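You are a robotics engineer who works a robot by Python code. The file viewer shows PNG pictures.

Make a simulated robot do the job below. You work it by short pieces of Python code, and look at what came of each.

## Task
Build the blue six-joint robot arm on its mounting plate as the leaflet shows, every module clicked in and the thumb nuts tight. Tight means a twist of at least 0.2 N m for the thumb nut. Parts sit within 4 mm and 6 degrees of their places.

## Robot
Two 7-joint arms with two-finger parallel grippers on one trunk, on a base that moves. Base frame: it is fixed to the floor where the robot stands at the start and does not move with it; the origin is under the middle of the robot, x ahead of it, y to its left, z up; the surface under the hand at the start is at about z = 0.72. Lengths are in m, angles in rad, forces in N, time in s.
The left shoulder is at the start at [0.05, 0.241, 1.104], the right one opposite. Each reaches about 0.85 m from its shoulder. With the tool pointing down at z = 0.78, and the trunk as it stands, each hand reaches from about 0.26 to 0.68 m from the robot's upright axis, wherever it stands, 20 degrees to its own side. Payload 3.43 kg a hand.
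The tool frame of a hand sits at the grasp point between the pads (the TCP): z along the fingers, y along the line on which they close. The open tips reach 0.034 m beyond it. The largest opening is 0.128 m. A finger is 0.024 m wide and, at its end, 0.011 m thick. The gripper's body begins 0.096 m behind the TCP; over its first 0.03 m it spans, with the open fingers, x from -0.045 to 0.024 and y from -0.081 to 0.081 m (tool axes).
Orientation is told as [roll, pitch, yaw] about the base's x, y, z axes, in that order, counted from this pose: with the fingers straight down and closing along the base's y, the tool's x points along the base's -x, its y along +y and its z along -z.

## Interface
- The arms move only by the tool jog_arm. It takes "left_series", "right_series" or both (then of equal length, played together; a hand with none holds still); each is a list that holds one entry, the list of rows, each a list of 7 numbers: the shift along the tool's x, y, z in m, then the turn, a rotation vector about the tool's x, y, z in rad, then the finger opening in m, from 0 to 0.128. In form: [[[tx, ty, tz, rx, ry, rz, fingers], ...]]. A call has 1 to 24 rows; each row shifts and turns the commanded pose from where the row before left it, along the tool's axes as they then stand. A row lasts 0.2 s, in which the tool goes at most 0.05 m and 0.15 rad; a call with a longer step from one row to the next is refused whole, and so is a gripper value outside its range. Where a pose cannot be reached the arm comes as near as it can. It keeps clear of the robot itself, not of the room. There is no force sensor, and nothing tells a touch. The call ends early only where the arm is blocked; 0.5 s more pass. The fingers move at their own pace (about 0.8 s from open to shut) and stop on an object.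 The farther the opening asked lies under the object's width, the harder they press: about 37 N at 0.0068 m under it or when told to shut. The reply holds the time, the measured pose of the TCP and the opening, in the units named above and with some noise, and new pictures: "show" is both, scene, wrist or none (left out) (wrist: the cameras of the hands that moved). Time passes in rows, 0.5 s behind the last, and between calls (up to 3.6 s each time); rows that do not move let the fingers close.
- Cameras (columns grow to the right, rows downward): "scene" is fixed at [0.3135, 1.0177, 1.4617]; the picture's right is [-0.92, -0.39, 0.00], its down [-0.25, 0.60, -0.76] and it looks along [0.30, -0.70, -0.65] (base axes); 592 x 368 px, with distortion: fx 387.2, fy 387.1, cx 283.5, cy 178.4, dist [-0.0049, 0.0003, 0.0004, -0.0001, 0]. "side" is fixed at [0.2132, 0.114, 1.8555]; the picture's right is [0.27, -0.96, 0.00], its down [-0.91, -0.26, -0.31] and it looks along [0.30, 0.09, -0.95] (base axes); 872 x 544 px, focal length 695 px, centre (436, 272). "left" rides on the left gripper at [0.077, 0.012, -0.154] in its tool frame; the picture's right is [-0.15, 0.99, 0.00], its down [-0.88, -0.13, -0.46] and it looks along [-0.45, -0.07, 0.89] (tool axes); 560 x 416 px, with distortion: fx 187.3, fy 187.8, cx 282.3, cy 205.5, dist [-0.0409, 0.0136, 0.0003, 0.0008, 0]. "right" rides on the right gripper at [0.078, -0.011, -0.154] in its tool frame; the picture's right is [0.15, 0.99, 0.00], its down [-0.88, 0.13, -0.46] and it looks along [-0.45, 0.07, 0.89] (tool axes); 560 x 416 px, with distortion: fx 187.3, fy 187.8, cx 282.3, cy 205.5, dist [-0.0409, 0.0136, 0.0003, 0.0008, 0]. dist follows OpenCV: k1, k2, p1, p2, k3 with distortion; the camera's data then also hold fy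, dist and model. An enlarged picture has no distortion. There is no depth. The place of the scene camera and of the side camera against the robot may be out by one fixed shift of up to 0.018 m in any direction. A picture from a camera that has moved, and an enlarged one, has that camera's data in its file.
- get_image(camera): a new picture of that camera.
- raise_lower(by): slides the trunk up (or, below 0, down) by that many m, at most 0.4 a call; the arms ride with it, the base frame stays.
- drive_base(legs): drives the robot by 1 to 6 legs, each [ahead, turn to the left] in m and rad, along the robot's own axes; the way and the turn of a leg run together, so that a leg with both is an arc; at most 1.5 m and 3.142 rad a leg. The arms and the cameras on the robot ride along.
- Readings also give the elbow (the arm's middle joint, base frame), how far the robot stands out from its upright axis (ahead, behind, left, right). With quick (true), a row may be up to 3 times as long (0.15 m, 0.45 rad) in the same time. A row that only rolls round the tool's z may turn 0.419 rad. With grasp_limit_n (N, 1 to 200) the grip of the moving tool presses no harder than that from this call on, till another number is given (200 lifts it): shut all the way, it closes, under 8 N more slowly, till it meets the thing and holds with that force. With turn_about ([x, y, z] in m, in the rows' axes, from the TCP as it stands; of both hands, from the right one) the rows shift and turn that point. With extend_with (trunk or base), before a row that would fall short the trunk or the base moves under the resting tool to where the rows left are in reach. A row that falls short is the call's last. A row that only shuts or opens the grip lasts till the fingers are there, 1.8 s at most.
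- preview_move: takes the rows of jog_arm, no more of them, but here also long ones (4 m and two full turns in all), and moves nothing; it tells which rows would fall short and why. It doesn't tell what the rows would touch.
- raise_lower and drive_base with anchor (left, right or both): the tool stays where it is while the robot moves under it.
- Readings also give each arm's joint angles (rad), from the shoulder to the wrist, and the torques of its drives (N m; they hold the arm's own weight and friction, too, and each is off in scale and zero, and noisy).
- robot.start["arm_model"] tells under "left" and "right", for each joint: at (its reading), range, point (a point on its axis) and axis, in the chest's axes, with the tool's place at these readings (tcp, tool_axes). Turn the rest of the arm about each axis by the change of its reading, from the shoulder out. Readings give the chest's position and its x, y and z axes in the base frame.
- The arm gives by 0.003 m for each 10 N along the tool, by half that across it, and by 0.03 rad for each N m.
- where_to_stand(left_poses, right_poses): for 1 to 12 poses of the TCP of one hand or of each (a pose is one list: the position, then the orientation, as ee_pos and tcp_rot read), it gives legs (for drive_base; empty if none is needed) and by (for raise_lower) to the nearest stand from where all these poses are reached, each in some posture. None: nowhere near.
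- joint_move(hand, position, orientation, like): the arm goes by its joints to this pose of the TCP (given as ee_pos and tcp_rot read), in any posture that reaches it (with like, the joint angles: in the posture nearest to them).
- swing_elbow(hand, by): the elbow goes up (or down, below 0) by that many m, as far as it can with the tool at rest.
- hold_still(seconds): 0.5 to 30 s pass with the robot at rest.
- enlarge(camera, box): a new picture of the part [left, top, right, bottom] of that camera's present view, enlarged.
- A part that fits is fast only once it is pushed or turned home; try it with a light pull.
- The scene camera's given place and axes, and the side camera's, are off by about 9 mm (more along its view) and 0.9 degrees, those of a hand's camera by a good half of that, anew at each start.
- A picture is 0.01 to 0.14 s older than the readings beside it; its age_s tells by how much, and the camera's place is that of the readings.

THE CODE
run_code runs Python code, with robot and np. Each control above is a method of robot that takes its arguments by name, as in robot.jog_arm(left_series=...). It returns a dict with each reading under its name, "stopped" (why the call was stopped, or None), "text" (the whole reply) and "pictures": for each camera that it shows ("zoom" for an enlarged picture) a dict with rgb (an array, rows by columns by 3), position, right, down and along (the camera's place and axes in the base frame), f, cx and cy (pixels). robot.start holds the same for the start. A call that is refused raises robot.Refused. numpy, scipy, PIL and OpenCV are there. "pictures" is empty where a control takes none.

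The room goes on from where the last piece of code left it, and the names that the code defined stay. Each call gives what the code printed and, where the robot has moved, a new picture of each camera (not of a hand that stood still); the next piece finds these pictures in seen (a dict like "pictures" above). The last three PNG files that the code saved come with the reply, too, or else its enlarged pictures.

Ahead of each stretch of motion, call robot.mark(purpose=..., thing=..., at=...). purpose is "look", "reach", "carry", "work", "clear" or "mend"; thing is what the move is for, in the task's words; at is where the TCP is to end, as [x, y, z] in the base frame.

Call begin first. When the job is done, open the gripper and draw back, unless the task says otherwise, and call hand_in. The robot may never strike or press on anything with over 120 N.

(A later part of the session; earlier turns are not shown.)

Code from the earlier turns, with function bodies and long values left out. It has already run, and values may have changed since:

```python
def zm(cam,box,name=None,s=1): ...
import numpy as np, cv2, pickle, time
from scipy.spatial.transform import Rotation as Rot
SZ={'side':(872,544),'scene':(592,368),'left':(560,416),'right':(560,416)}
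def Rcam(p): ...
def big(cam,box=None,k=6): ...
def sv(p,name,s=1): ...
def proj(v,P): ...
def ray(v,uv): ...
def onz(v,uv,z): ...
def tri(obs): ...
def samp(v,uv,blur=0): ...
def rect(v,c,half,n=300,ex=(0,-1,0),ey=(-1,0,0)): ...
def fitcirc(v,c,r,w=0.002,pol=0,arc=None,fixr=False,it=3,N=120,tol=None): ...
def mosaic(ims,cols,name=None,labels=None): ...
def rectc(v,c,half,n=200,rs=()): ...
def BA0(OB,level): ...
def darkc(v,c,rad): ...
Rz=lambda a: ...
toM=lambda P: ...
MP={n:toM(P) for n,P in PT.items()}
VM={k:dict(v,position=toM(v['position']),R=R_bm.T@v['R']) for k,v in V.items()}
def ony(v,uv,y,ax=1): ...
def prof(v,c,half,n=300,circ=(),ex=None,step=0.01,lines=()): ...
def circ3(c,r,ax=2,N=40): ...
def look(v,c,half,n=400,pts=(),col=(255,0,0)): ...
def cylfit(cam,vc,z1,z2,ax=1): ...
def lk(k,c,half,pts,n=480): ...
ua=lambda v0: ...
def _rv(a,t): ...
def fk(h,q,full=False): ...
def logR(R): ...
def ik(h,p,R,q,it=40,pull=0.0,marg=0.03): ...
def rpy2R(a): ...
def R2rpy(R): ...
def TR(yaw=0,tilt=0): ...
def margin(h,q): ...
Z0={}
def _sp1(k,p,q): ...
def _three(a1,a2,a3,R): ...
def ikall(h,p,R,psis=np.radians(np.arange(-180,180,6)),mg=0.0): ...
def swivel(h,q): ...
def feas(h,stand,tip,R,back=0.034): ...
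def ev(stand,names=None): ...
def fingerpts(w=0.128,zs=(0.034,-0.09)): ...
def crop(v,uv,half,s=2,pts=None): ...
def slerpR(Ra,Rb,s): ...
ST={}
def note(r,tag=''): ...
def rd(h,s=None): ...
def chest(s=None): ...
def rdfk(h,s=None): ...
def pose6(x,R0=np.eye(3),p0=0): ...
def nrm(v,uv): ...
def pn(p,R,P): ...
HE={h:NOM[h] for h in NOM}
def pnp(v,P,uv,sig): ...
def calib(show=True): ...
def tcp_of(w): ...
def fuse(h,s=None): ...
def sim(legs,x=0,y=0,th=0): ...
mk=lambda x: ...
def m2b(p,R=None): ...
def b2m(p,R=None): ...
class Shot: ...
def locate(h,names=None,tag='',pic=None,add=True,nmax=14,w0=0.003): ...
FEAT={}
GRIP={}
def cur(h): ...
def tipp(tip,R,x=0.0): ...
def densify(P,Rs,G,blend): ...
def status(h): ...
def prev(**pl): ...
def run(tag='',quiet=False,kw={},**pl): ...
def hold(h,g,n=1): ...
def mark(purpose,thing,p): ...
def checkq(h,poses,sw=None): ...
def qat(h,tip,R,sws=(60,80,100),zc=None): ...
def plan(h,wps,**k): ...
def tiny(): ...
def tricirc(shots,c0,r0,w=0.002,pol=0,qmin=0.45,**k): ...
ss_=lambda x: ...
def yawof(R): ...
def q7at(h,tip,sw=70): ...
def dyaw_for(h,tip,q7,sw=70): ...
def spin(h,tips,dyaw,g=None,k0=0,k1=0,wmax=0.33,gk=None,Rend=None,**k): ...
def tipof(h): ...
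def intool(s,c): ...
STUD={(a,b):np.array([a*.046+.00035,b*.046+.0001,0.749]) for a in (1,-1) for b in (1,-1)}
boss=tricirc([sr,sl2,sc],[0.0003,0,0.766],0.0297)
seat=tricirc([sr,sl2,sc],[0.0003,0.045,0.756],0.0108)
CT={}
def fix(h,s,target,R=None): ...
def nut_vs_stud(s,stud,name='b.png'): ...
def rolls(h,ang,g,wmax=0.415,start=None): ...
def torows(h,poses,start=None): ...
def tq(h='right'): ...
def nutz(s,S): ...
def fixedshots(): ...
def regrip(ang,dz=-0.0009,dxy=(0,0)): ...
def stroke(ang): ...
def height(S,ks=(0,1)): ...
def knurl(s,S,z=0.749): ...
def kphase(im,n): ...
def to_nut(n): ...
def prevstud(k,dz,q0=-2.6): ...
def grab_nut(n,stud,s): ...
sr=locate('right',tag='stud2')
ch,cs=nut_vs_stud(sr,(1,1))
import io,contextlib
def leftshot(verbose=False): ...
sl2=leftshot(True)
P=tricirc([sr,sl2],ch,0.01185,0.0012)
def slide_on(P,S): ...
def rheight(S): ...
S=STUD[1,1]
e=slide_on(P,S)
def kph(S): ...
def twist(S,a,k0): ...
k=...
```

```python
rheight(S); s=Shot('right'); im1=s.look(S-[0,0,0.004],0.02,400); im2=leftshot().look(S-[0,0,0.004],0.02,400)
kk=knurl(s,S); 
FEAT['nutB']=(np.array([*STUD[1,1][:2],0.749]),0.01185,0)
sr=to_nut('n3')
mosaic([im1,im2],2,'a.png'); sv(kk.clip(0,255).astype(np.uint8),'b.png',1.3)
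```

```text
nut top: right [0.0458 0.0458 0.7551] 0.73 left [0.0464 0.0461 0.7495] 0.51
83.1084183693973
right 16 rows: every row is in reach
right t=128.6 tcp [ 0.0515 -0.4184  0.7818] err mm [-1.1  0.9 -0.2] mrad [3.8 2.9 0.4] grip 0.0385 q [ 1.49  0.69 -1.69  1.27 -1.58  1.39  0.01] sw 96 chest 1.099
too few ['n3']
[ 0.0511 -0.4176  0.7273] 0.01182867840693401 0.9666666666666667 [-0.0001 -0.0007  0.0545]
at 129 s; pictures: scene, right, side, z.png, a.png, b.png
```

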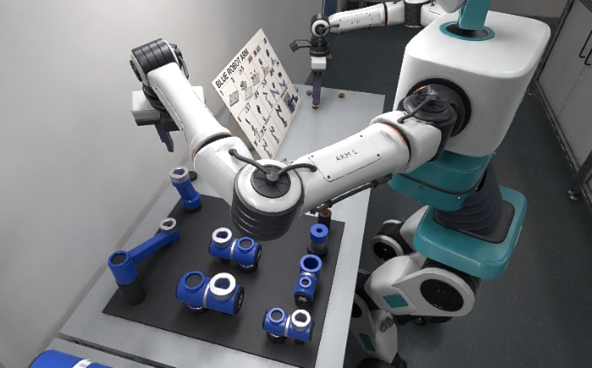

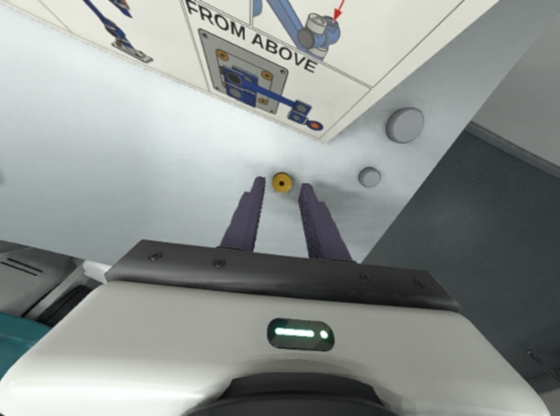

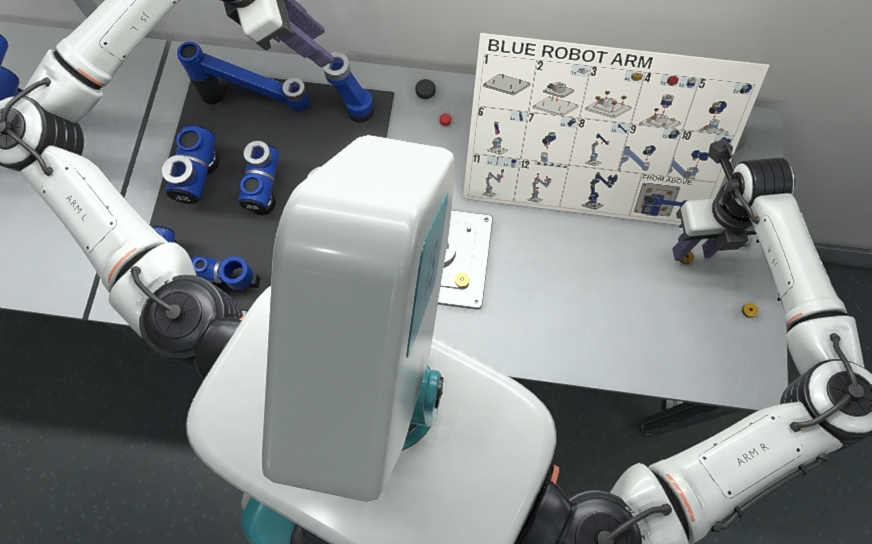

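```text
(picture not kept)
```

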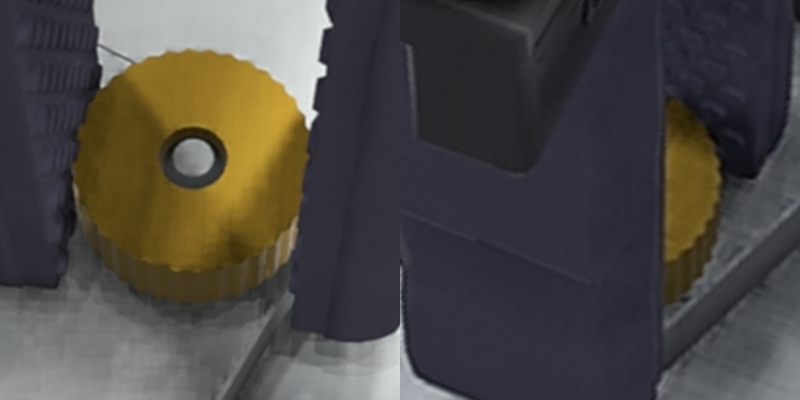

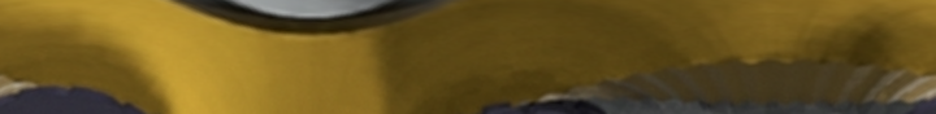

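```python
_knurl=knurl
def knurl(s,S,z=0.749):
    c0=np.array([S[0],S[1],z]); v=s.view(c0,0.02); c=darkc(v,c0,0.005); c,r,q,e=fitcirc(v,c0,0.01185,0.0045,fixr=True,pol=0); c,r,q,e=fitcirc(v,c,0.01185,0.001)
    if q<0.6: print('   (knurl fit poor %.2f)'%q)
    a=np.radians(np.arange(0,360,0.5)); rr=np.arange(0.004,0.0128,0.0001)
    P=c+np.stack([np.cos(a),np.sin(a),0*a],-1)[None]*rr[:,None,None]; return samp(v,proj(v,P))
grab_nut('n3',(-1,1),sr)
sr=locate('right',tag='stud3'); ch,cs=nut_vs_stud(sr,(-1,1))
sl2=leftshot(); P=tricirc([sr,sl2],ch,0.01185,0.0012); print(intool(sr,P))
```

```text
nut in tool [-0.0001 -0.0007  0.0545] 0.9666666666666667
right t=130.1 tcp [ 0.0518 -0.4186  0.7528] err mm [-0.5  0.1  0.1] mrad [ 1.4  4.6 -1.4] grip 0.0221 q [ 1.44  0.67 -1.7   1.24 -1.6   1.34  0.  ] sw 97 chest 1.099
219.7009507651091
right 15 rows: every row is in reach
right t=133.6 tcp [-0.0451  0.0469  0.827 ] err mm [0.5 0.8 0.5] mrad [-0.5  0.9 -5.1] grip 0.0220 q [ 1.55 -0.18 -1.66  1.61 -1.59  1.48 -2.62] sw 93 chest 1.101
right n 6 res nutA:0.6 s_nr:0.3 s_nl:0.6 nutB:0.4 s_fr:0.3 s_fl:0.2 | sd [0.8 0.8 0.5 2.9 3.2 0.9]
   tcp [-0.0448  0.0457  0.8271] vis-read mm [ 0.3 -1.2  0.1] mrad [-2.4  2.6  1.4]
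nut [-0.0447  0.0462  0.8019] 11.78 0.775 hole [-0.0446  0.0462  0.8019] 3.33 0.7666666666666667 in tool [-0.0006  0.0001  0.0252] | stud [-0.0456  0.0462  0.7488] 2.0 1.0
  tri [-0.0446  0.0462  0.8018] ['11.79/0.78', '11.79/0.73'] [0.04 0.04]
[-0.0006  0.0001  0.0253]
at 134 s; pictures: scene, right, side, b.png, z.png
```

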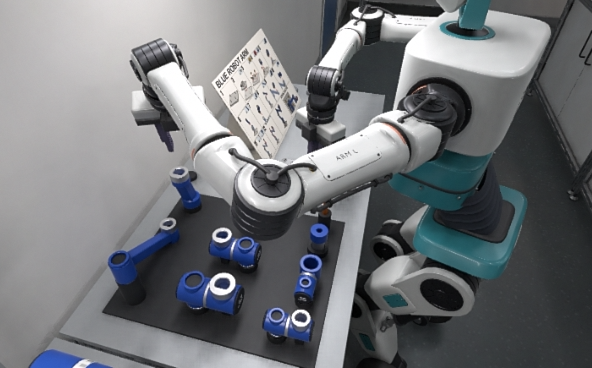

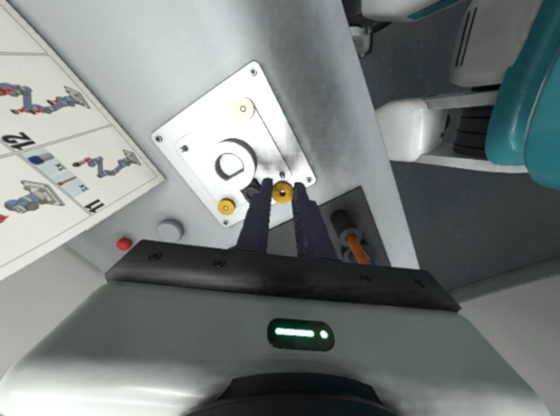

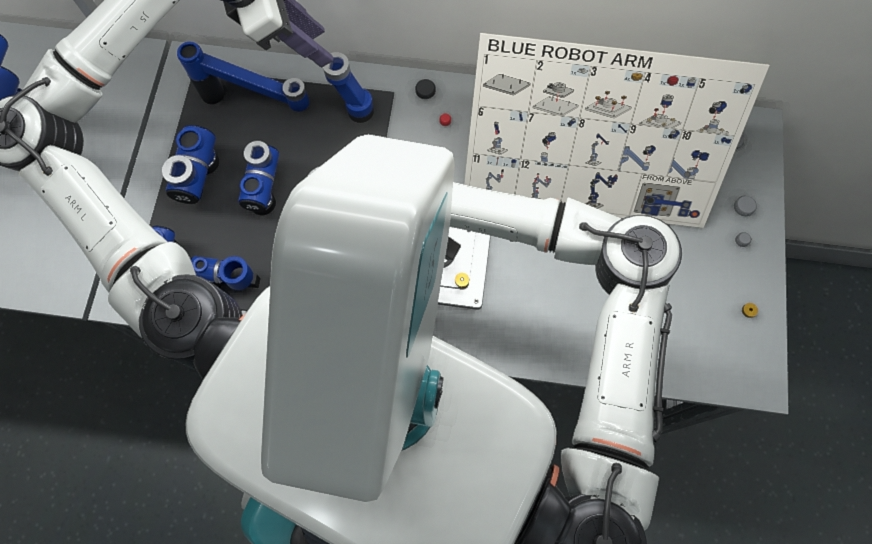

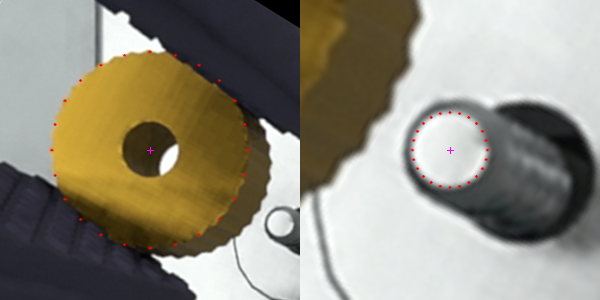

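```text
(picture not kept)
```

```python
def screw(P,S):
    e=slide_on(P,S); z=rheight(S); assert e<0.004 and z<0.7545
    stroke(5.25)
    for i in range(3):
        regrip(5.25,dz=-0.0006); stroke(5.25)
    rheight(S)
    regrip(5.25,dz=-0.0006); stroke(4.75); k=kph(S)
    k,d=twist(S,0.08,k); rheight(S); return k
k=screw(P,STUD[-1,1]); s=Shot('right'); sv(s.look(STUD[-1,1]-[0,0,0.004],0.02,300),'a.png')
```

```text
right t=135.4 tcp [-0.046   0.0471  0.7785] err mm [0.6 1.1 2.2] mrad [ 0.5 -0.5 -6.2] grip 0.0220 q [ 1.47 -0.19 -1.75  1.58 -1.67  1.41 -2.62] sw 93 chest 1.101
   torques [8.59, -0.83, 5.26, 0.59, 0.0, -0.18, -0.18]
    nut top: right [-0.0463  0.0465  0.7562] 0.72 left [-0.0456  0.0461  0.7531] 0.62
right t=138.8 tcp [-0.0468  0.0466  0.7775] err mm [-0.2  0.6  1.2] mrad [-1.8 -1.3 -3.9] grip 0.0220 q [ 1.2  -0.17 -1.53  1.59 -1.94  1.68  2.57] sw 71 chest 1.100
   torques [8.05, -3.28, 5.52, 3.12, 0.74, 0.3, -0.17]
right t=146.5 tcp [-0.0465  0.046   0.7751] err mm [ 0.1  0.  -0.7] mrad [ 1.4 -3.1 -4. ] grip 0.0223 q [ 1.2  -0.17 -1.53  1.59 -1.94  1.67  2.57] sw 71 chest 1.098
   torques [9.33, -5.08, 7.06, 3.02, 0.78, 0.3, -0.2]
right t=154.6 tcp [-0.0464  0.0466  0.7744] err mm [ 0.2  0.6 -0.7] mrad [ 1.4  1.1 -3.1] grip 0.0220 q [ 1.21 -0.17 -1.54  1.58 -1.93  1.67  2.57] sw 71 chest 1.098
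   torques [11.63, -3.8, 8.35, 2.79, 0.04, 0.24, -0.2]
right t=163.2 tcp [-0.0466  0.0461  0.7757] err mm [-0.1  0.1  1.2] mrad [-6.5 -3.2 -4.6] grip 0.0220 q [ 1.21 -0.17 -1.54  1.58 -1.93  1.67  2.57] sw 72 chest 1.101
   torques [8.0, -6.1, 6.17, 3.44, 0.76, -0.08, -0.11]
    nut top: right [-0.0464  0.0456  0.7533] 0.69 left [-0.0455  0.0459  0.7528] 0.53
right t=170.8 tcp [-0.0477  0.0476  0.7735] err mm [-1.1  1.6 -0.4] mrad [-3.8  2.3  9.4] grip 0.0224 q [ 1.25 -0.17 -1.58  1.58 -1.88  1.62  2.07] sw 76 chest 1.100
   torques [10.09, -3.12, 7.75, 2.24, -0.15, -0.02, 0.19]
   twist 0.080: knurl moved -0.003 (mod 0.175; with the hand: 0.080) amp 1673, torque -0.12, lag 3.1 mrad, grip 0.0228
    nut top: right [-0.0455  0.0462  0.7542] 0.85 left [-0.0452  0.0454  0.7489] 0.29
at 172 s; pictures: scene, right, side, z.png, a.png
```

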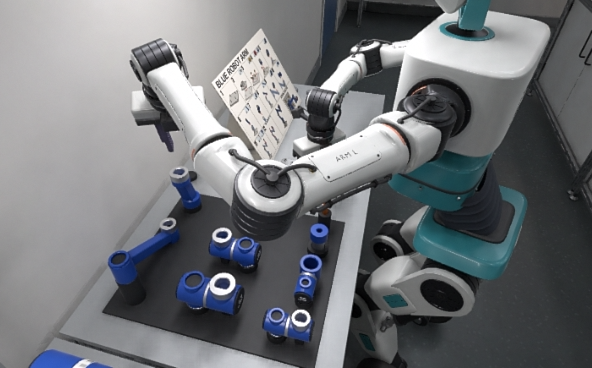

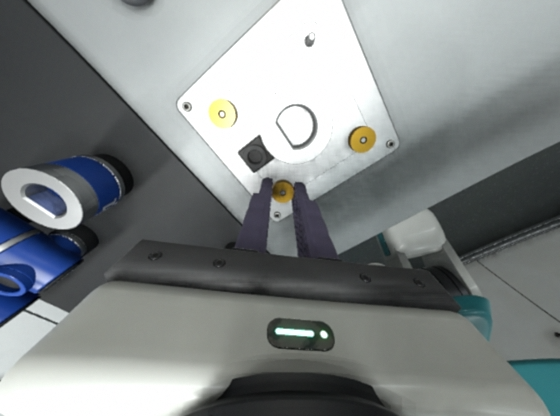

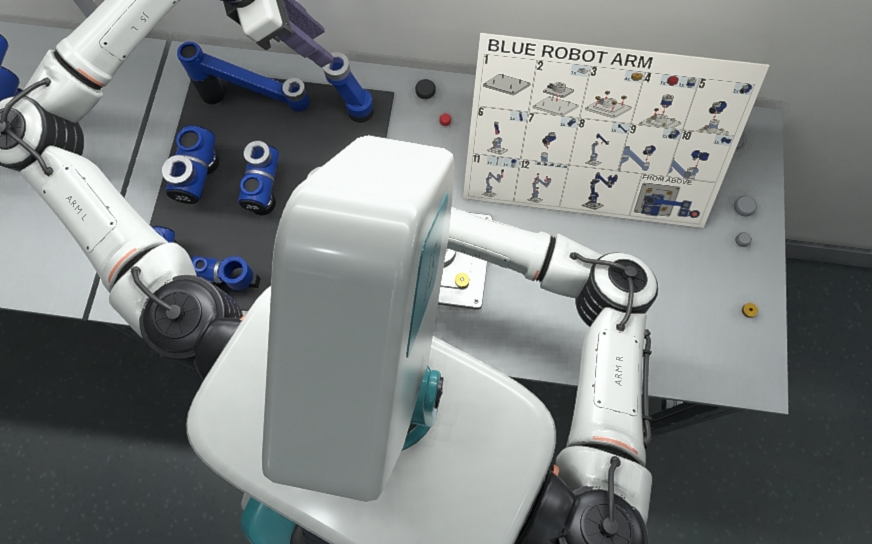

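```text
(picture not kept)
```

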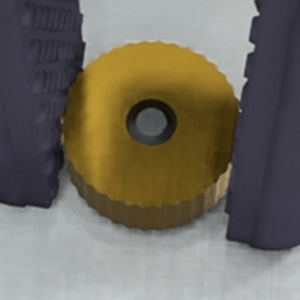

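```python
FEAT['nutC']=(np.array([*STUD[-1,1][:2],0.749]),0.01185,0)
sr=to_nut('n4'); c,r,q,e=sr.circ(MP['n4'],0.01185); assert q>0.8
grab_nut('n4',(1,-1),sr)
sr=locate('right',tag='stud4'); ch,cs=nut_vs_stud(sr,(1,-1))
sl2=leftshot(); P=tricirc([sr,sl2,Shot('side')],ch,0.01185,0.0012); print(intool(sr,P))
```

```text
43.8168197326001
right 18 rows: every row is in reach
right t=177.2 tcp [-0.0282 -0.5245  0.7817] err mm [-0.9  1.8 -0.3] mrad [ 2.6  1.4 -5.4] grip 0.0378 q [ 1.27  0.98 -1.36  1.35 -1.72  1.5   0.01] sw 86 chest 1.100
too few ['n4']
[-0.0281 -0.5251  0.7273] 0.01183701881055982 0.9666666666666667 [0.0002 0.0007 0.0544]
nut in tool [0.0002 0.0007 0.0544] 0.9666666666666667
right t=178.9 tcp [-0.0279 -0.5249  0.7526] err mm [-0.8  2.  -0.2] mrad [ 3.2  2.6 -5.8] grip 0.0220 q [ 1.22  0.96 -1.37  1.31 -1.74  1.44  0.  ] sw 87 chest 1.100
212.2343194752603
right 15 rows: every row is in reach
right t=182.4 tcp [ 0.0462 -0.0444  0.8284] err mm [-0.2  1.5  1.9] mrad [-1.2 -1.4 -4.2] grip 0.0220 q [ 1.46 -0.01 -1.53  1.42 -1.69  1.59 -2.63] sw 84 chest 1.097
right n 7 res nutA:0.4 s_nr:0.3 s_fr:0.2 nutC:0.4 nutB:0.2 s_nl:0.5 J5h:0.1 | sd [1.  0.3 0.3 1.2 3.7 0.8]
   tcp [ 0.0467 -0.0459  0.8275] vis-read mm [ 0.5 -1.5 -0.9] mrad [0.3 3.  1.2]
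nut [ 0.0466 -0.0458  0.8023] 11.77 0.825 hole [ 0.0467 -0.0457  0.8023] 3.34 0.7666666666666667 in tool [-0.0001  0.0001  0.0252] | stud [ 0.0464 -0.0459  0.7488] 1.93 0.8583333333333333
  tri [ 0.0465 -0.0456  0.8023] ['11.77/0.82', '11.86/0.60', '11.81/0.56'] [0.25 0.08 0.26]
[-0.      0.0004  0.0252]
at 182 s; pictures: scene, right, side, b.png, z.png
```

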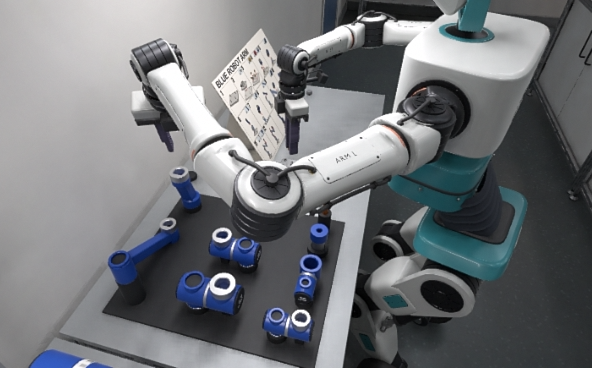

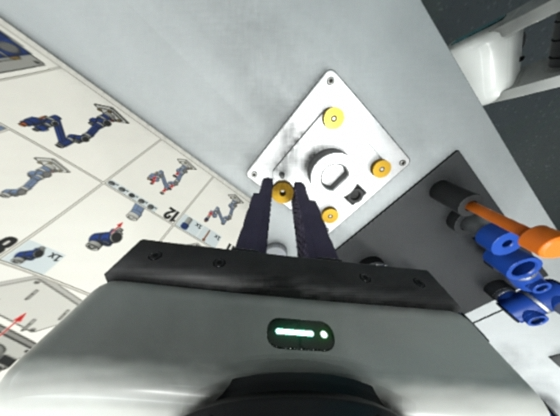

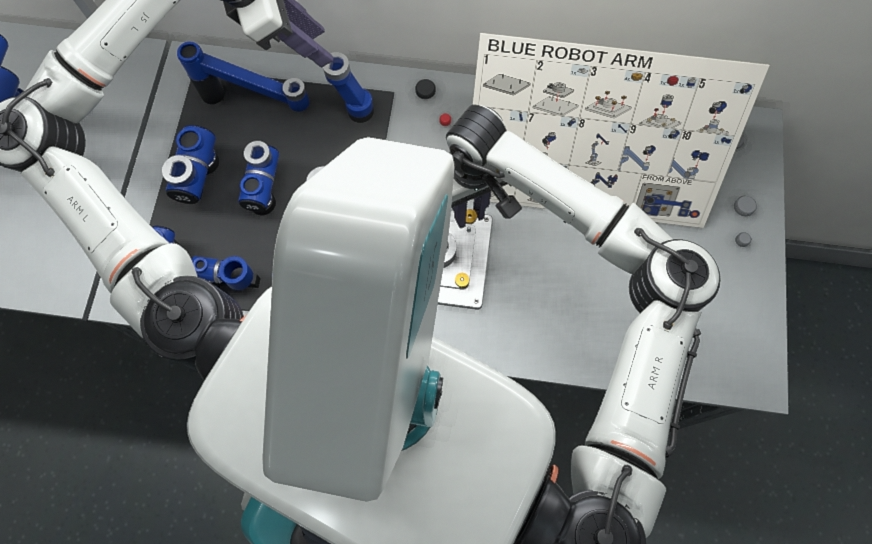

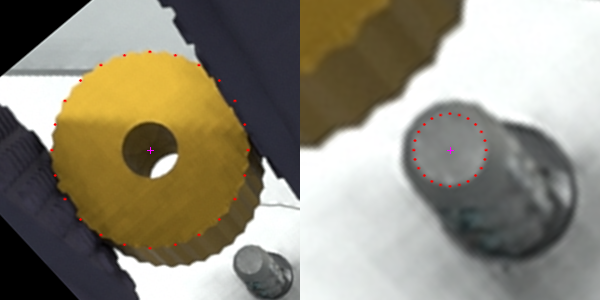

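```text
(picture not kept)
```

```python
k=screw(P,STUD[1,-1]); s=Shot('right'); sv(s.look(STUD[1,-1]-[0,0,0.004],0.02,300),'a.png')
```

```text
right t=184.2 tcp [ 0.046  -0.0448  0.7788] err mm [-0.3  1.4  3. ] mrad [ 0.9 -0.6 -5. ] grip 0.0220 q [ 1.38 -0.01 -1.6   1.38 -1.75  1.51 -2.64] sw 84 chest 1.097
   torques [11.32, -2.21, 4.66, 0.57, -0.13, -0.08, -0.2]
    nut top: right [ 0.0456 -0.045   0.7548] 0.75 left [ 0.0463 -0.0459  0.7532] 0.60
right t=187.4 tcp [ 0.046  -0.0451  0.7781] err mm [-0.3  1.1  2.3] mrad [ 3.8  1.  -2.8] grip 0.0220 q [ 1.09 -0.05 -1.25  1.39 -2.11  1.78  2.5 ] sw 58 chest 1.099
   torques [11.32, -3.27, 5.63, 2.32, -0.76, -0.22, -0.16]
right t=195.3 tcp [ 0.0455 -0.0462  0.7742] err mm [-0.8  0.  -1. ] mrad [ 1.6  1.4 -4.6] grip 0.0221 q [ 1.11 -0.05 -1.28  1.38 -2.09  1.76  2.51] sw 60 chest 1.097
   torques [13.03, -3.27, 6.7, 3.54, -0.97, 0.03, -0.16]
right t=203.5 tcp [ 0.0452 -0.0453  0.7745] err mm [-1.1  1.  -0. ] mrad [ 3.2  0.8 -9.3] grip 0.0223 q [ 1.11 -0.04 -1.28  1.38 -2.08  1.75  2.52] sw 60 chest 1.099
   torques [12.19, -2.35, 6.35, 2.56, -0.9, 0.03, -0.17]
right t=211.3 tcp [ 0.047  -0.0451  0.7741] err mm [0.6 1.1 0.1] mrad [ 2.   2.2 -6.3] grip 0.0222 q [ 1.12 -0.05 -1.29  1.38 -2.08  1.76  2.51] sw 60 chest 1.098
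   torques [13.0, -2.93, 5.53, 2.31, -0.79, 0.06, -0.14]
    nut top: right [ 0.047  -0.0458  0.7537] 0.78 left [ 0.0463 -0.0458  0.7498] 0.52
right t=219.3 tcp [ 0.0462 -0.0465  0.7736] err mm [-0.1 -0.3  0.2] mrad [-4.9  0.1 -1. ] grip 0.0228 q [ 1.16 -0.04 -1.35  1.38 -2.02  1.71  2.03] sw 65 chest 1.098
   torques [11.31, -4.87, 5.66, 2.96, 0.4, -0.08, 0.03]
   twist 0.080: knurl moved 0.005 (mod 0.175; with the hand: 0.080) amp 1849, torque 0.09, lag -0.8 mrad, grip 0.0228
    nut top: right [ 0.0457 -0.0464  0.7518] 0.80 left [ 0.0463 -0.0458  0.7487] 0.46
at 220 s; pictures: scene, right, side, z.png, a.png
```

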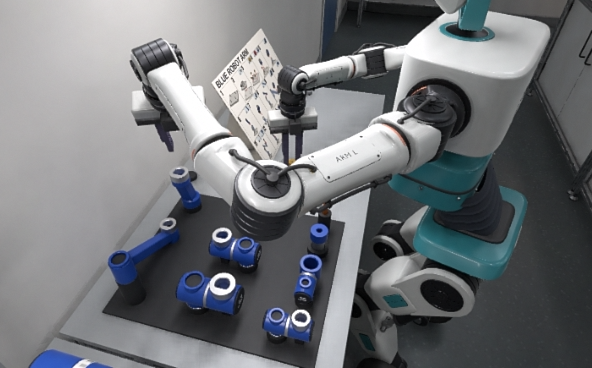

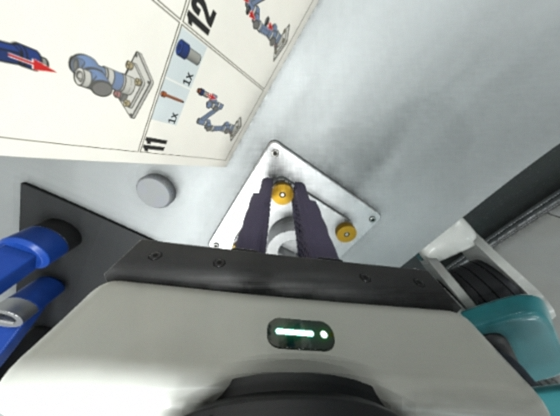

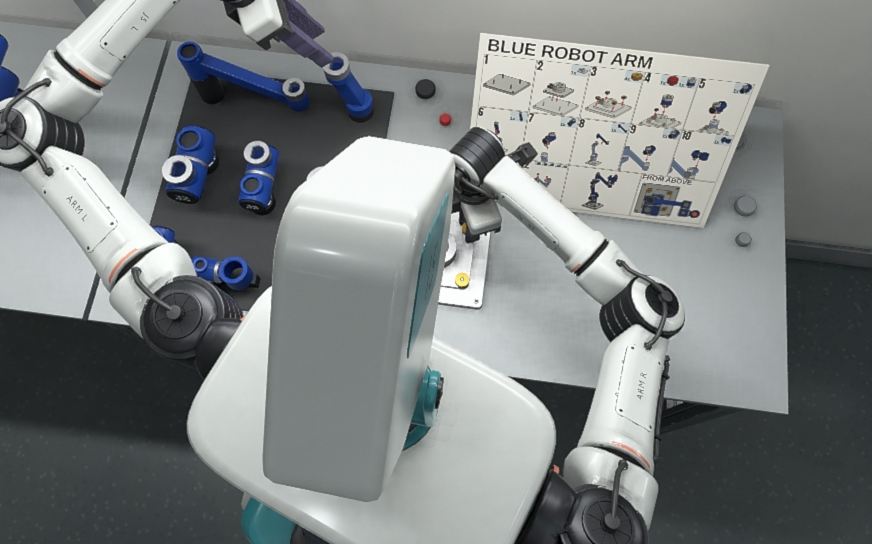

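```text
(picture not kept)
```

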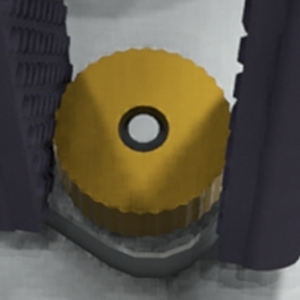

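```python
lib=r'''
def boxpts(lo,hi,st=0.006):
    ax=[np.linspace(a,b,max(2,int(np.ceil((b-a)/st))+1)) for a,b in zip(lo,hi)]; G=np.stack(np.meshgrid(*ax,indexing='ij'),-1).reshape(-1,3)
    return G[(np.isclose(G,lo)|np.isclose(G,hi)).any(1)]
def handpts(h,g):
    cy=0.012 if h=='left' else -0.012; F=np.vstack([boxpts([-.012,g/2,-.009],[.012,g/2+.012,.034],.004),boxpts([-.012,g/2,-.096],[.012,g/2+.017,-.009])])
    W=np.vstack([circ3([0,0,z],0.047,N=24) for z in np.arange(-.285,-.16,.012)])
    return dict(finger=np.vstack([F,F*[1,-1,1]]),body=np.vstack([boxpts([-.045,-.081,-.126],[.024,.081,-.096],.01),boxpts([-.05,-.078,-.175],[.032,.078,-.126],.012),W]),cam=boxpts([.045,cy-.024,-.2],[.11,cy+.024,-.135],.012))
def sd_cyl(P,a,b,r):
    a=np.array(a,float); d=np.array(b)-a; L=np.linalg.norm(d); d=d/L; t=(P-a)@d; q=np.linalg.norm(P-a-t[:,None]*d,axis=1)-r; t=np.abs(t-L/2)-L/2
    return np.minimum(np.maximum(q,t),0)+np.hypot(np.maximum(q,0),np.maximum(t,0))
def sd_box(P,c,half,R=np.eye(3)):
    q=np.abs((P-c)@R)-half; return np.linalg.norm(np.maximum(q,0),axis=1)+np.minimum(q.max(1),0)
def vc(u,v,z0,z1,r): return ((u,v,z0),(u,v,z1),r)
def barrel(r,du,rr,rs): return [((-np.sign(du)*(r+.005),0,r+.008),(du+np.sign(du)*(r+.005),0,r+.008),r),vc(0,0,0,2*r+.014,rs),vc(0,0,0,.012,r-.002),vc(du,0,r,2*r+.025,rr),vc(0,0,-.016,0,r*.55)]
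# each part about its plug's shoulder
PART=dict(J1=[vc(0,0,0,.052,.0285),vc(0,0,-.016,0,.015)],J2=barrel(.028,-.062,.025,.021),J3=barrel(.024,.054,.021,.018),J4=barrel(.020,-.046,.017,.015),
 UA=[vc(0,0,0,.023,.024),vc(0,.026,.097,.127,.022),((0,0,.018),(0,.026,.1),.021),vc(0,0,-.016,0,.014)],
 FA=[vc(0,0,0,.058,.021),vc(0,-.165,-.076,-.017,.019),((0,0,.028),(0,-.165,-.05),.018),vc(0,0,-.016,0,.012)],
 J5=[((0,.023,.027),(0,-.03,.027),.019),vc(0,0,0,.052,.013),vc(0,-.053,.008,.046,.023),vc(0,0,-.016,0,.01)],
 tool=[vc(0,0,0,.024,.02),vc(0,0,-.05,0,.015)],pen=[vc(0,0,0,.022,.013),vc(0,0,-.115,0,.006)],
 btn=[vc(0,0,0,.0115,.011)],cJ2=[vc(0,0,0,.011,.021)],cFA=[vc(0,0,0,.011,.019)],cJ3=[vc(0,0,0,.011,.018)],cJ4=[vc(0,0,0,.011,.015)],cJ5=[vc(0,0,0,.011,.012)])
AT=dict(J1=(.0805,.2051,.7367),J2=(.1205,.4402,.7367),J3=(.0553,.3201,.7367),J4=(-.0546,.4603,.7367),J5=(-.0896,.3753,.7367),UA=(.2604,.1802,.7367),FA=(.2606,.4602,.7935),tool=(-.0896,.2352,.768),pen=(-.0896,.1602,.833),
 btn=(.2612,.0228,.72),cJ2=(.1683,.0425,.72),cFA=(.3195,.0685,.72),cJ3=(.161,-.516,.72),cJ4=(.285,-.5,.72),cJ5=(.097,-.513,.72))
AT={k:np.array(v) for k,v in AT.items()}
FIX=[vc(0,0,.727,.766,.03),vc(0,.045,.727,.756,.012)]+[vc(a*.046,b*.046,.727,.749,.012) for a in(1,-1) for b in (1,-1)]+[vc(.2606,.4602,.715,.7935,.021),vc(-.0896,.1602,.715,.773,.016)]+[vc(*AT[k][:2],.715,.7367,.026) for k in ['J1','J2','J3','J4','J5','UA','tool']]
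_a=np.arctan2(.148,.264)
def scene_sd(P,skip=()):
    out={'table':np.minimum(sd_box(P,[.09,0,.69],[.28,.59,.025]),sd_box(P,[.075,.32,.69],[.215,.195,.027])),'wall':0.39-P[:,0],
     'plate':np.minimum(sd_box(P,[0,0,.72],[.085,.085,.007]),sd_box(P,[0,0,.72],[.057,.057,.016])),
     'leaf':np.minimum(sd_box(P,[.188,-.238,.848],[.002,.211,.152],Rot.from_euler('y',_a).as_matrix()),sd_box(P,[.21,-.238,.716],[.10,.211,.002])),
     'fix':np.min([sd_cyl(P,*c) for c in FIX],0)}
    for k in PART:
        if k not in skip: out[k]=np.min([sd_cyl(P-AT[k],*c) for c in PART[k]],0)
    return out
def partpts(k):
    o=[]
    for a,b,r in PART[k]:
        a=np.array(a,float); d=np.array(b)-a; e1=np.cross(d,[.3,.5,.81]); e1/=np.linalg.norm(e1); e2=np.cross(d,e1); e2/=np.linalg.norm(e2); an=np.linspace(0,2*np.pi,16,endpoint=False)
        for t in np.linspace(0,1,max(2,int(np.linalg.norm(d)/.008))): o.append(a+t*d+r*(np.cos(an)[:,None]*e1+np.sin(an)[:,None]*e2))
    return np.vstack(o)
def clear(h,poses,skip=(),held=None,sw=None,thr=0.03,arm=True):
    """least clearances (mm) along the poses; held=(name, pose of the hand at the grip)"""
    best={}; c,Rc=chest(); sw0=swivel(h,np.array(ST[h+'_joint angles'])) if sw is None else np.radians(sw)
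    for i,(p,R,g) in enumerate(poses):
        pm,Rm=b2m(p,R); G={k:pm+v@Rm.T for k,v in handpts(h,g).items()}; rad={}
        if held: G['held']=pm+((partpts(held[0])+AT[held[0]]-held[1][0])@held[1][1])@Rm.T
        if arm:
            o=ikall(h,Rc.T@(p-c),Rc.T@R,[sw0],-3)
            if o:
                E=b2m(c+Rc@o[0][2]); W=pm-0.236*Rm[:,2]; S_=b2m(c+Rc@Z0[h]['S']); t=np.linspace(0,1,14)[:,None]; G['arm']=np.vstack([E+(W-E)*t,E+(S_-E)*t]); rad['arm']=0.06
        for k,P in G.items():
            for n,d in scene_sd(P,tuple(skip)+((held[0],) if held else ())).items():
                m=d.min()-rad.get(k,0)
                if m<best.get((k,n),(thr,))[0]: best[k,n]=(m,i)
    print('  clear %s:'%h,', '.join('%s-%s %.1f@%d'%(k[0],k[1],v[0]*1e3,v[1]) for k,v in sorted(best.items(),key=lambda x:x[1][0])) or 'all >%d'%(thr*1e3))
def grasp_pose(axis_xy,zcross,R,x=0.0):
    """TCP such that the tips' edge crosses the upright line at axis_xy at height zcross, at tool x"""
    return tipp([axis_xy[0],axis_xy[1],zcross],R,x)
'''
open('lib13.py','w').write(lib); exec(lib)
FEAT['nutD']=(np.array([*STUD[1,-1][:2],0.749]),0.01185,0); calib(1)
sl2=leftshot(); sd=Shot('side')
CT['btn']=tricirc([sl2,VM['side0']],CT['btn'],0.0087,0.001); CT['cFA']=tricirc([sl2,VM['side0']],[.3195,.0685,.731],0.0166,0.001); CT['cJ2']=tricirc([sl2,VM['side0']],CT['cJ2'],0.0187,0.001)
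Rb_=TR(115,-25); gp=grasp_pose(CT['btn'],0.7215,Rb_,-0.004)
pl=plan('left',[(gp+[-0.01,0.045,0.14],Rb_,0.036),(gp-0.03*Rb_[:,2],Rb_)],blend=0.06)
t=tipof('right'); R0=cur('right')[1]; print(yawof(R0)); Rp=TR(65,45)
pr=hold('right',0.038); GRIP['right']=0.038
pr+=plan('right',[(tipp(t+[0,0,0.06],R0),R0),(tipp([-0.05,-0.2,0.93],TR(100,20)),TR(100,20)),(tipp([-0.17,-0.37,1.03],Rp),Rp,0.128)],blend=[0.03,0.1]); GRIP['right']=0.012
prev(left=pl,right=pr); clear('left',pl+[(*m2b(gp,Rb_),0.036)],skip=['btn']); clear('right',pr); print(checkq('right',pr)[::3])
```

```text
left d mm [ 7.07  0.25 -5.25] mrad [ 3.1 -3.1 -2.9] sd [0.2 0.1 0.5 0.5 0.6 0.7]
right d mm [-0.19 -2.54 -4.  ] mrad [-10.3   2.5  -1.3] sd [0.2 0.1 0.5 0.4 0.6 0.6]
g [ 0.0117  0.0647  0.0229 -0.1044  0.0293  0.0534] finger rms 0.4
stand 0 [0.6035 0.2313 0.0048] [0.042 0.003 7.697] sd [0.3 0.3 0.5 0.3 0.4 0.5]
  right stud4 vis-read [ 0.5 -0.6 -0.6] [0.8 2.4 1. ]
  tri [0.2608 0.023  0.7325] ['8.85/0.70', '8.65/0.91'] [0.2 0.2]
  tri [0.3203 0.0682 0.7315] ['16.00/1.00', '16.44/0.81'] [0.36 0.36]
  tri [0.1682 0.0423 0.7313] ['19.00/0.73', '18.68/0.85'] [0.16 0.16]
115.34173253142725
left 8 rows: every row is in reach
right 15 rows: every row is in reach
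  clear left: finger-table 3.1@8, cam-leaf 10.0@8, finger-cFA 23.6@8, body-UA 24.6@7, finger-leaf 26.2@8
  clear right: finger-plate 1.4@0, finger-fix 6.5@0, finger-table 22.4@0
[[ 1.1562 -0.0342 -1.3392  1.3818 -2.0285  1.715   2.1087 64.3351 -0.1341 -0.2842  0.9732]
 [ 1.2622  0.0996 -1.2076  1.5705 -1.84    1.839   2.2063 64.3351 -0.1365 -0.3283  1.006 ]
 [ 1.3008  0.4926 -1.0266  1.8346 -1.4994  1.8427  2.3042 64.3351 -0.2003 -0.432   1.0285]
 [ 1.2564  0.9564 -0.8116  1.9741 -1.1658  1.7647  2.3202 64.3351 -0.3224 -0.5078  1.0478]
 [ 0.6888  1.3837 -0.1622  1.9529 -0.8817  1.7089  2.2435 64.3351 -0.4663 -0.5177  1.0592]]
at 220 s; pictures: scene, side, z.png
```

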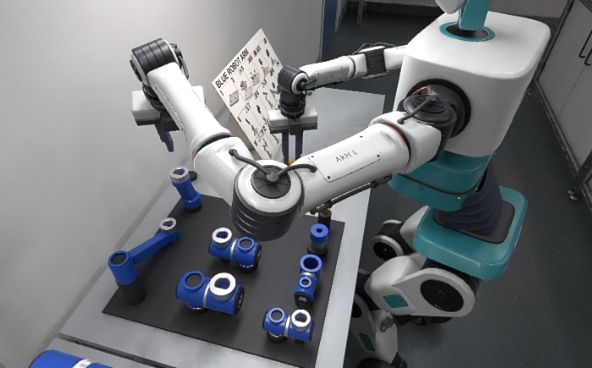

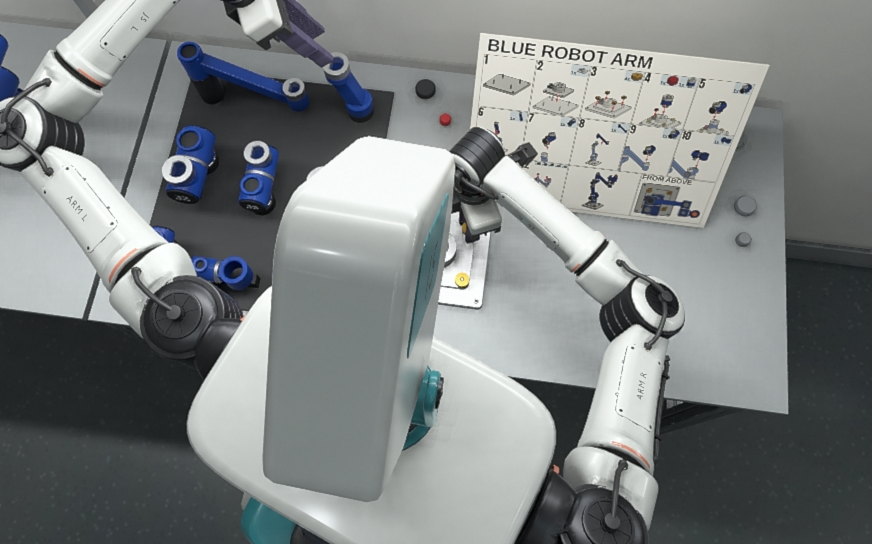

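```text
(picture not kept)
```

```python
sr=locate('right',tag='nutD',add=False); sl2=leftshot(); p,R=sr.tcp(); g=ST['right_grip_width']/2+0.0007
def edges(lo,hi,n=14):
    o=[]
    for a in range(3):
        for b in (lo,hi):
            for c in (lo,hi):
                P=np.zeros((n,3)); P[:,a]=np.linspace(lo[a],hi[a],n); P[:,(a+1)%3]=b[(a+1)%3]; P[:,(a+2)%3]=c[(a+2)%3]; o.append(P)
    return np.vstack(o)
def fingerwire(p,R,g):
    E=edges([-.0117,g,-.009],[.0117,g+.011,.034]); return p+np.vstack([E,E*[1,-1,1]])@R.T
W=fingerwire(p,R,g); t=p+0.025*R[:,2]
mosaic([s_.look(t,0.035,480,[W]) for s_ in [sl2,Shot('side'),Shot('scene')]],3,'a.png');
```

```text
right n 4 res nutD:0.3 s_fr:0.2 nutA:0.1 s_nr:0.1 | sd [ 1.1  1.9  1.2 10.1  5.7  2.1]
   tcp [ 0.0466 -0.0464  0.7713] vis-read mm [0.4 0.5 0.4] mrad [-2.7  1.9  3.7]
at 220 s; pictures: z.png, a.png
```

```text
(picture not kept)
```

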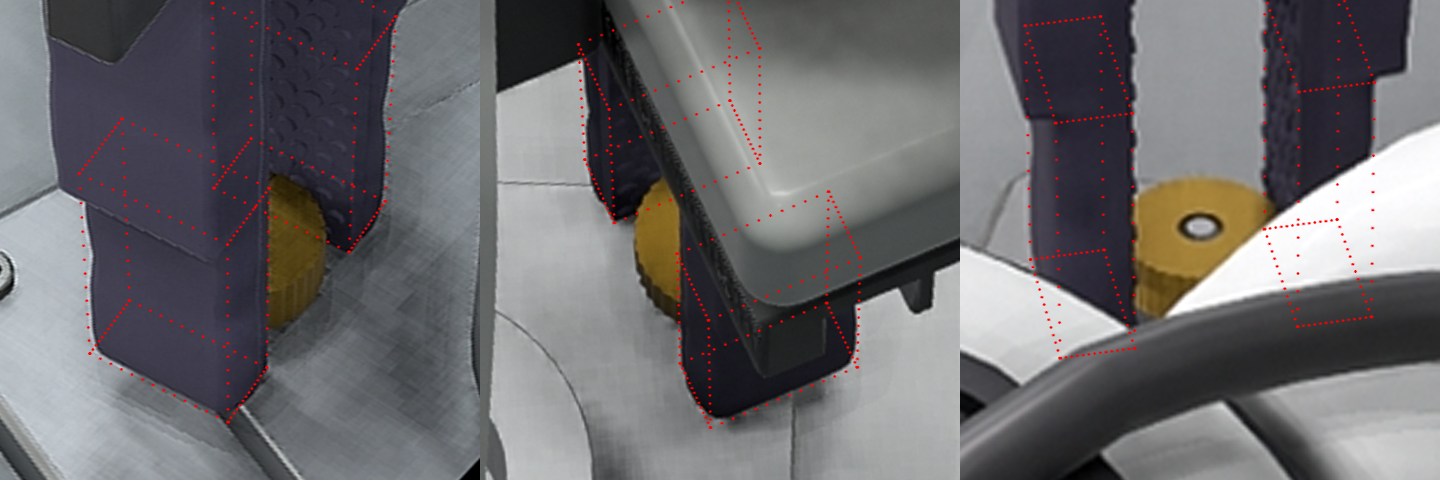

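```python
CT['btn']=np.array([0.2608,0.023,0.7322]); AT['btn'][:2]=CT['btn'][:2]
FEAT['cFA']=(CT['cFA'],0.0162,0); FEAT['cJ2']=(CT['cJ2'],0.0188,0)
Rb_=TR(118,-28); gp=grasp_pose(CT['btn'],0.722,Rb_,-0.004)
pl=plan('left',[(gp+[-0.02,0.05,0.14],Rb_,0.036),(gp-0.03*Rb_[:,2],Rb_)],blend=0.06,n=11)
clear('left',pl+[(*m2b(gp,Rb_),0.036)],skip=['btn'])
pl=hold('left',GRIP['left'],len(pr)-len(pl))+pl
mark('reach','red button',gp)
run('to button',left=pl,right=pr)
sl=locate('left',tag='btnhover',pic='a.png'); sr=locate('right',tag='park',pic='b.png',nmax=16)
```

```text
clear left: finger-table 3.2@11, body-UA 11.9@10, cam-leaf 15.1@11, finger-cFA 24.2@11, finger-leaf 26.1@11
left t=223.9 tcp [0.2486 0.0476 0.7797] err mm [ 0.2  1.2 -0.7] mrad [2.6 3.5 2.3] grip 0.0360 q [ 1.3   0.9  -1.51  1.55 -1.7   0.93 -0.08] sw 90 chest 1.097
right t=223.9 tcp [-0.1818 -0.3903  1.0542] err mm [-1.7  1.5  0.1] mrad [-0.4  0.1 -7.8] grip 0.1281 q [ 1.18  1.68 -0.78  1.91 -0.67  1.58  2.08] sw 78 chest 1.097
too few ['nutD', 's_fr']
right n 8 res s_nr:0.4 nutA:0.1 nutD:0.0 s_fr:0.3 nutC:0.4 s_nl:0.2 nutB:0.2 cJ2:0.4 | sd [1.3 1.1 1.6 2.2 1.7 1.6]
   tcp [-0.1817 -0.3922  1.0539] vis-read mm [ 0.2 -1.9 -0.3] mrad [1.4 0.1 0.3]
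at 224 s; pictures: scene, right, left, side, z.png, b.png
```

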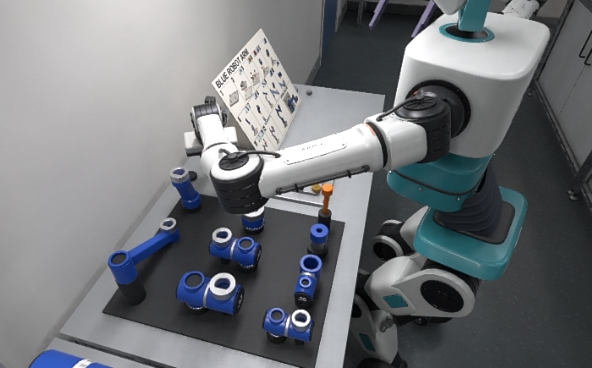

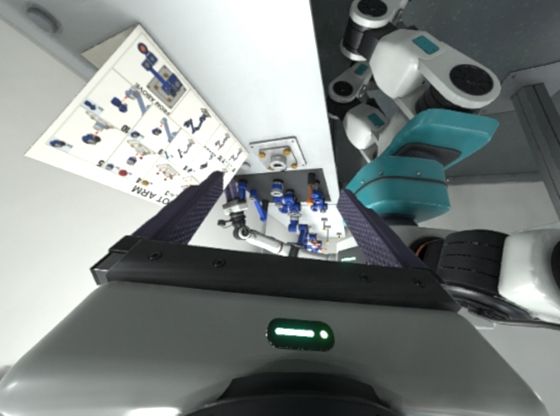

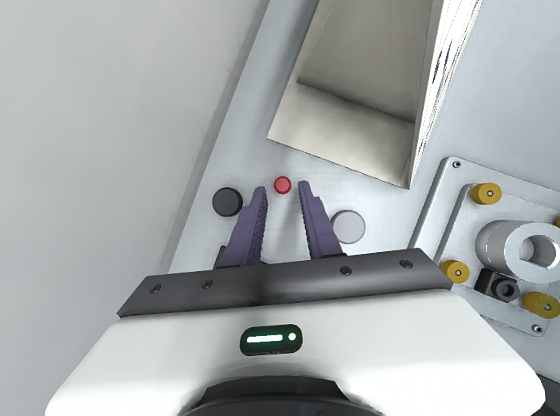

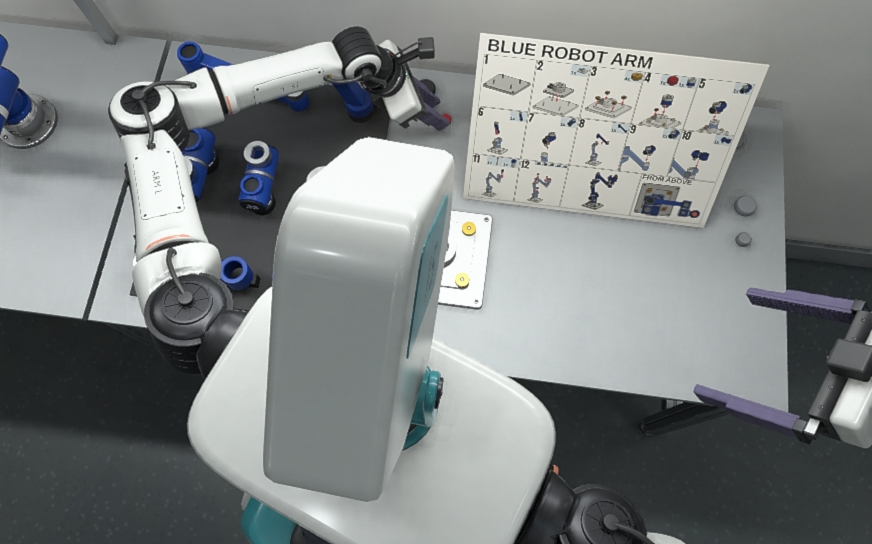

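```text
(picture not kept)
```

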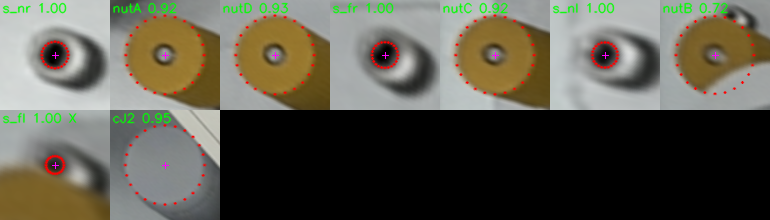

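```python
def _sees(s,P):
    uv,z=s.raw(P); W,H=SZ[s.cam]
    if z<0.03 or not(10<uv[0]<W-10 and 10<uv[1]<H-10): return False
    if s.cam in HE:
        q=HE[s.cam][1]@(s.R.T@(np.asarray(P)-s.position)); c=HE[s.cam][0]
        if q[0]<0:
            X=c+q*(0.025-c[0])/q[0]
            if X[2]<-0.096 and abs(X[1])<0.08: return False
    return True
Shot.sees=_sees
sl=locate('left',tag='btnhover',pic='a.png',w0=0.005)
c,r,q,e=sl.circ(CT['btn']-[0,0,0.003],0.0109,0.002); print(c,r,q); c2,r2,q,e=sl.circ([*c[:2],0.7322],0.0085,0.001); print(c2,r2,q)
p,R=sl.tcp(); print('tcp',p,'cmd',cur('left')[0])
sv(sl.rect(c,0.02,300,[r]),'b.png')
```

```text
too few ['nutD', 's_fr']
[0.2616 0.0231 0.7292] 0.011027521867077561 0.8916666666666667
[0.2618 0.023  0.7322] 0.007895353583290514 1.0
tcp [0.2486 0.0476 0.7797] cmd [0.2484 0.0464 0.7804]
at 224 s; pictures: z.png, b.png
```

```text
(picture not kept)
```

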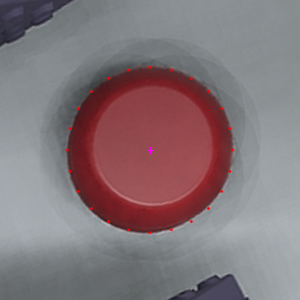

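```python
boss=tricirc([sr,Shot('side')],boss,0.0296); seat=tricirc([sr,sl],seat,0.0109)
for n in ['nutD','nutB','nutC','cJ2','cFA','s_fl','s_nl']:
    c0,r0,pol=FEAT[n]; print(n,sl.sees(c0),sl.circ(c0,r0,0.003)[:3])
for x in (0,-0.002):
  for y in (65,72,80,90):
    R=TR(y,-28); print(x,y,end=''); clear('left',[(*m2b(grasp_pose((0.0005,0.045),0.7583,R,x),R),g) for g in (0.022,0.032)],skip=['btn'])
tiny()
```

```text
few ['30.05/0.90', '29.54/0.34']
  tri [0.001  0.0448 0.7558] ['10.59/0.54', '10.98/0.81'] [0.44 0.44]
nutD True (array([ 0.0468, -0.0462,  0.749 ]), np.float64(0.011854342327123091), np.float64(0.9333333333333333))
nutB False (array([0.0467, 0.0459, 0.749 ]), np.float64(0.011833297957596904), np.float64(0.8166666666666667))
nutC False (array([-0.0452,  0.0459,  0.749 ]), np.float64(0.011948930687192577), np.float64(0.6583333333333333))
cJ2 True (array([0.1699, 0.0425, 0.7313]), np.float64(0.020723179715291307), np.float64(0.6333333333333333))
cFA True (array([0.3197, 0.0677, 0.7315]), np.float64(0.018701467473418974), np.float64(0.625))
s_fl False (array([0.0737, 0.0711, 0.729 ]), np.float64(0.00328871175828405), np.float64(0.475))
s_nl False (array([-0.0727,  0.0738,  0.729 ]), np.float64(0.00268063766358252), np.float64(0.775))
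0 65  clear left: finger-fix 0.4@0, finger-plate 16.7@0
0 72  clear left: finger-fix 0.4@0, finger-plate 16.7@0, body-pen 28.0@0
0 80  clear left: finger-fix 0.4@0, body-pen 14.9@0, finger-plate 16.7@0
0 90  clear left: finger-fix 0.4@0, body-pen 4.1@0, finger-plate 16.7@0
-0.002 65  clear left: finger-fix -1.1@0, finger-plate 17.6@0
-0.002 72  clear left: finger-fix -0.1@0, finger-plate 17.6@0, body-pen 28.2@0
-0.002 80  clear left: finger-fix -0.2@0, body-pen 14.8@0, finger-plate 17.6@0
-0.002 90  clear left: finger-fix -0.2@0, body-pen 5.6@0, finger-plate 17.6@0
at 224 s; pictures: z.png
```

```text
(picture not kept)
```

```python
def _sees(s,P):
    uv,z=s.raw(P); W,H=SZ[s.cam]
    if z<0.03 or not(10<uv[0]<W-10 and 10<uv[1]<H-10): return False
    if s.cam in HE:
        q=HE[s.cam][1]@(s.R.T@(np.asarray(P)-s.position)); c=HE[s.cam][0]
        if q[0]<0:
            X=c+q*(0.023-c[0])/q[0]
            if X[2]<-0.097 and abs(X[1])<0.06: return False
    return True
Shot.sees=_sees; FEAT.pop('cFA'); FEAT.pop('cJ2')
p,R=sl.tcp(); pc,Rc=cur('left'); gp=grasp_pose((0.2615,0.023),0.7228,Rb_,0.0); tgt=gp+(pc-p)*[1,1,0.5]
ps=plan('left',[(tgt-0.012*Rb_[:,2],Rb_),(tgt,Rb_)],v=0.02,blend=0.005)
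run('grip btn',left=ps+[(*ps[-1][:2],0.010)])
GP={'btn':(gp,Rb_)}
Rs_=TR(78,-28); hov=grasp_pose((0.0007,0.045),0.7586+0.022,Rs_,0)
pl=plan('left',[(tgt+[-0.02,0.012,0.075],Rb_),(hov+[0.02,0.0,0.02],Rs_),(hov,Rs_)],blend=[0.04,0.02]); prev(left=pl); clear('left',pl,held=('btn',GP['btn']))
```

```text
left t=225.7 tcp [0.2535 0.0375 0.7524] err mm [-0.3  1.7 -0.8] mrad [2.7 2.7 0.7] grip 0.0208 q [ 1.26  0.84 -1.52  1.48 -1.72  0.89 -0.1 ] sw 90 chest 1.097
left 9 rows: every row is in reach
  clear left: held-fix 12.6@8, body-UA 15.2@0, finger-fix 19.0@8, cam-leaf 20.8@0, finger-table 23.6@0, held-table 26.4@0, body-pen 27.1@8
at 226 s; pictures: scene, left, side
```

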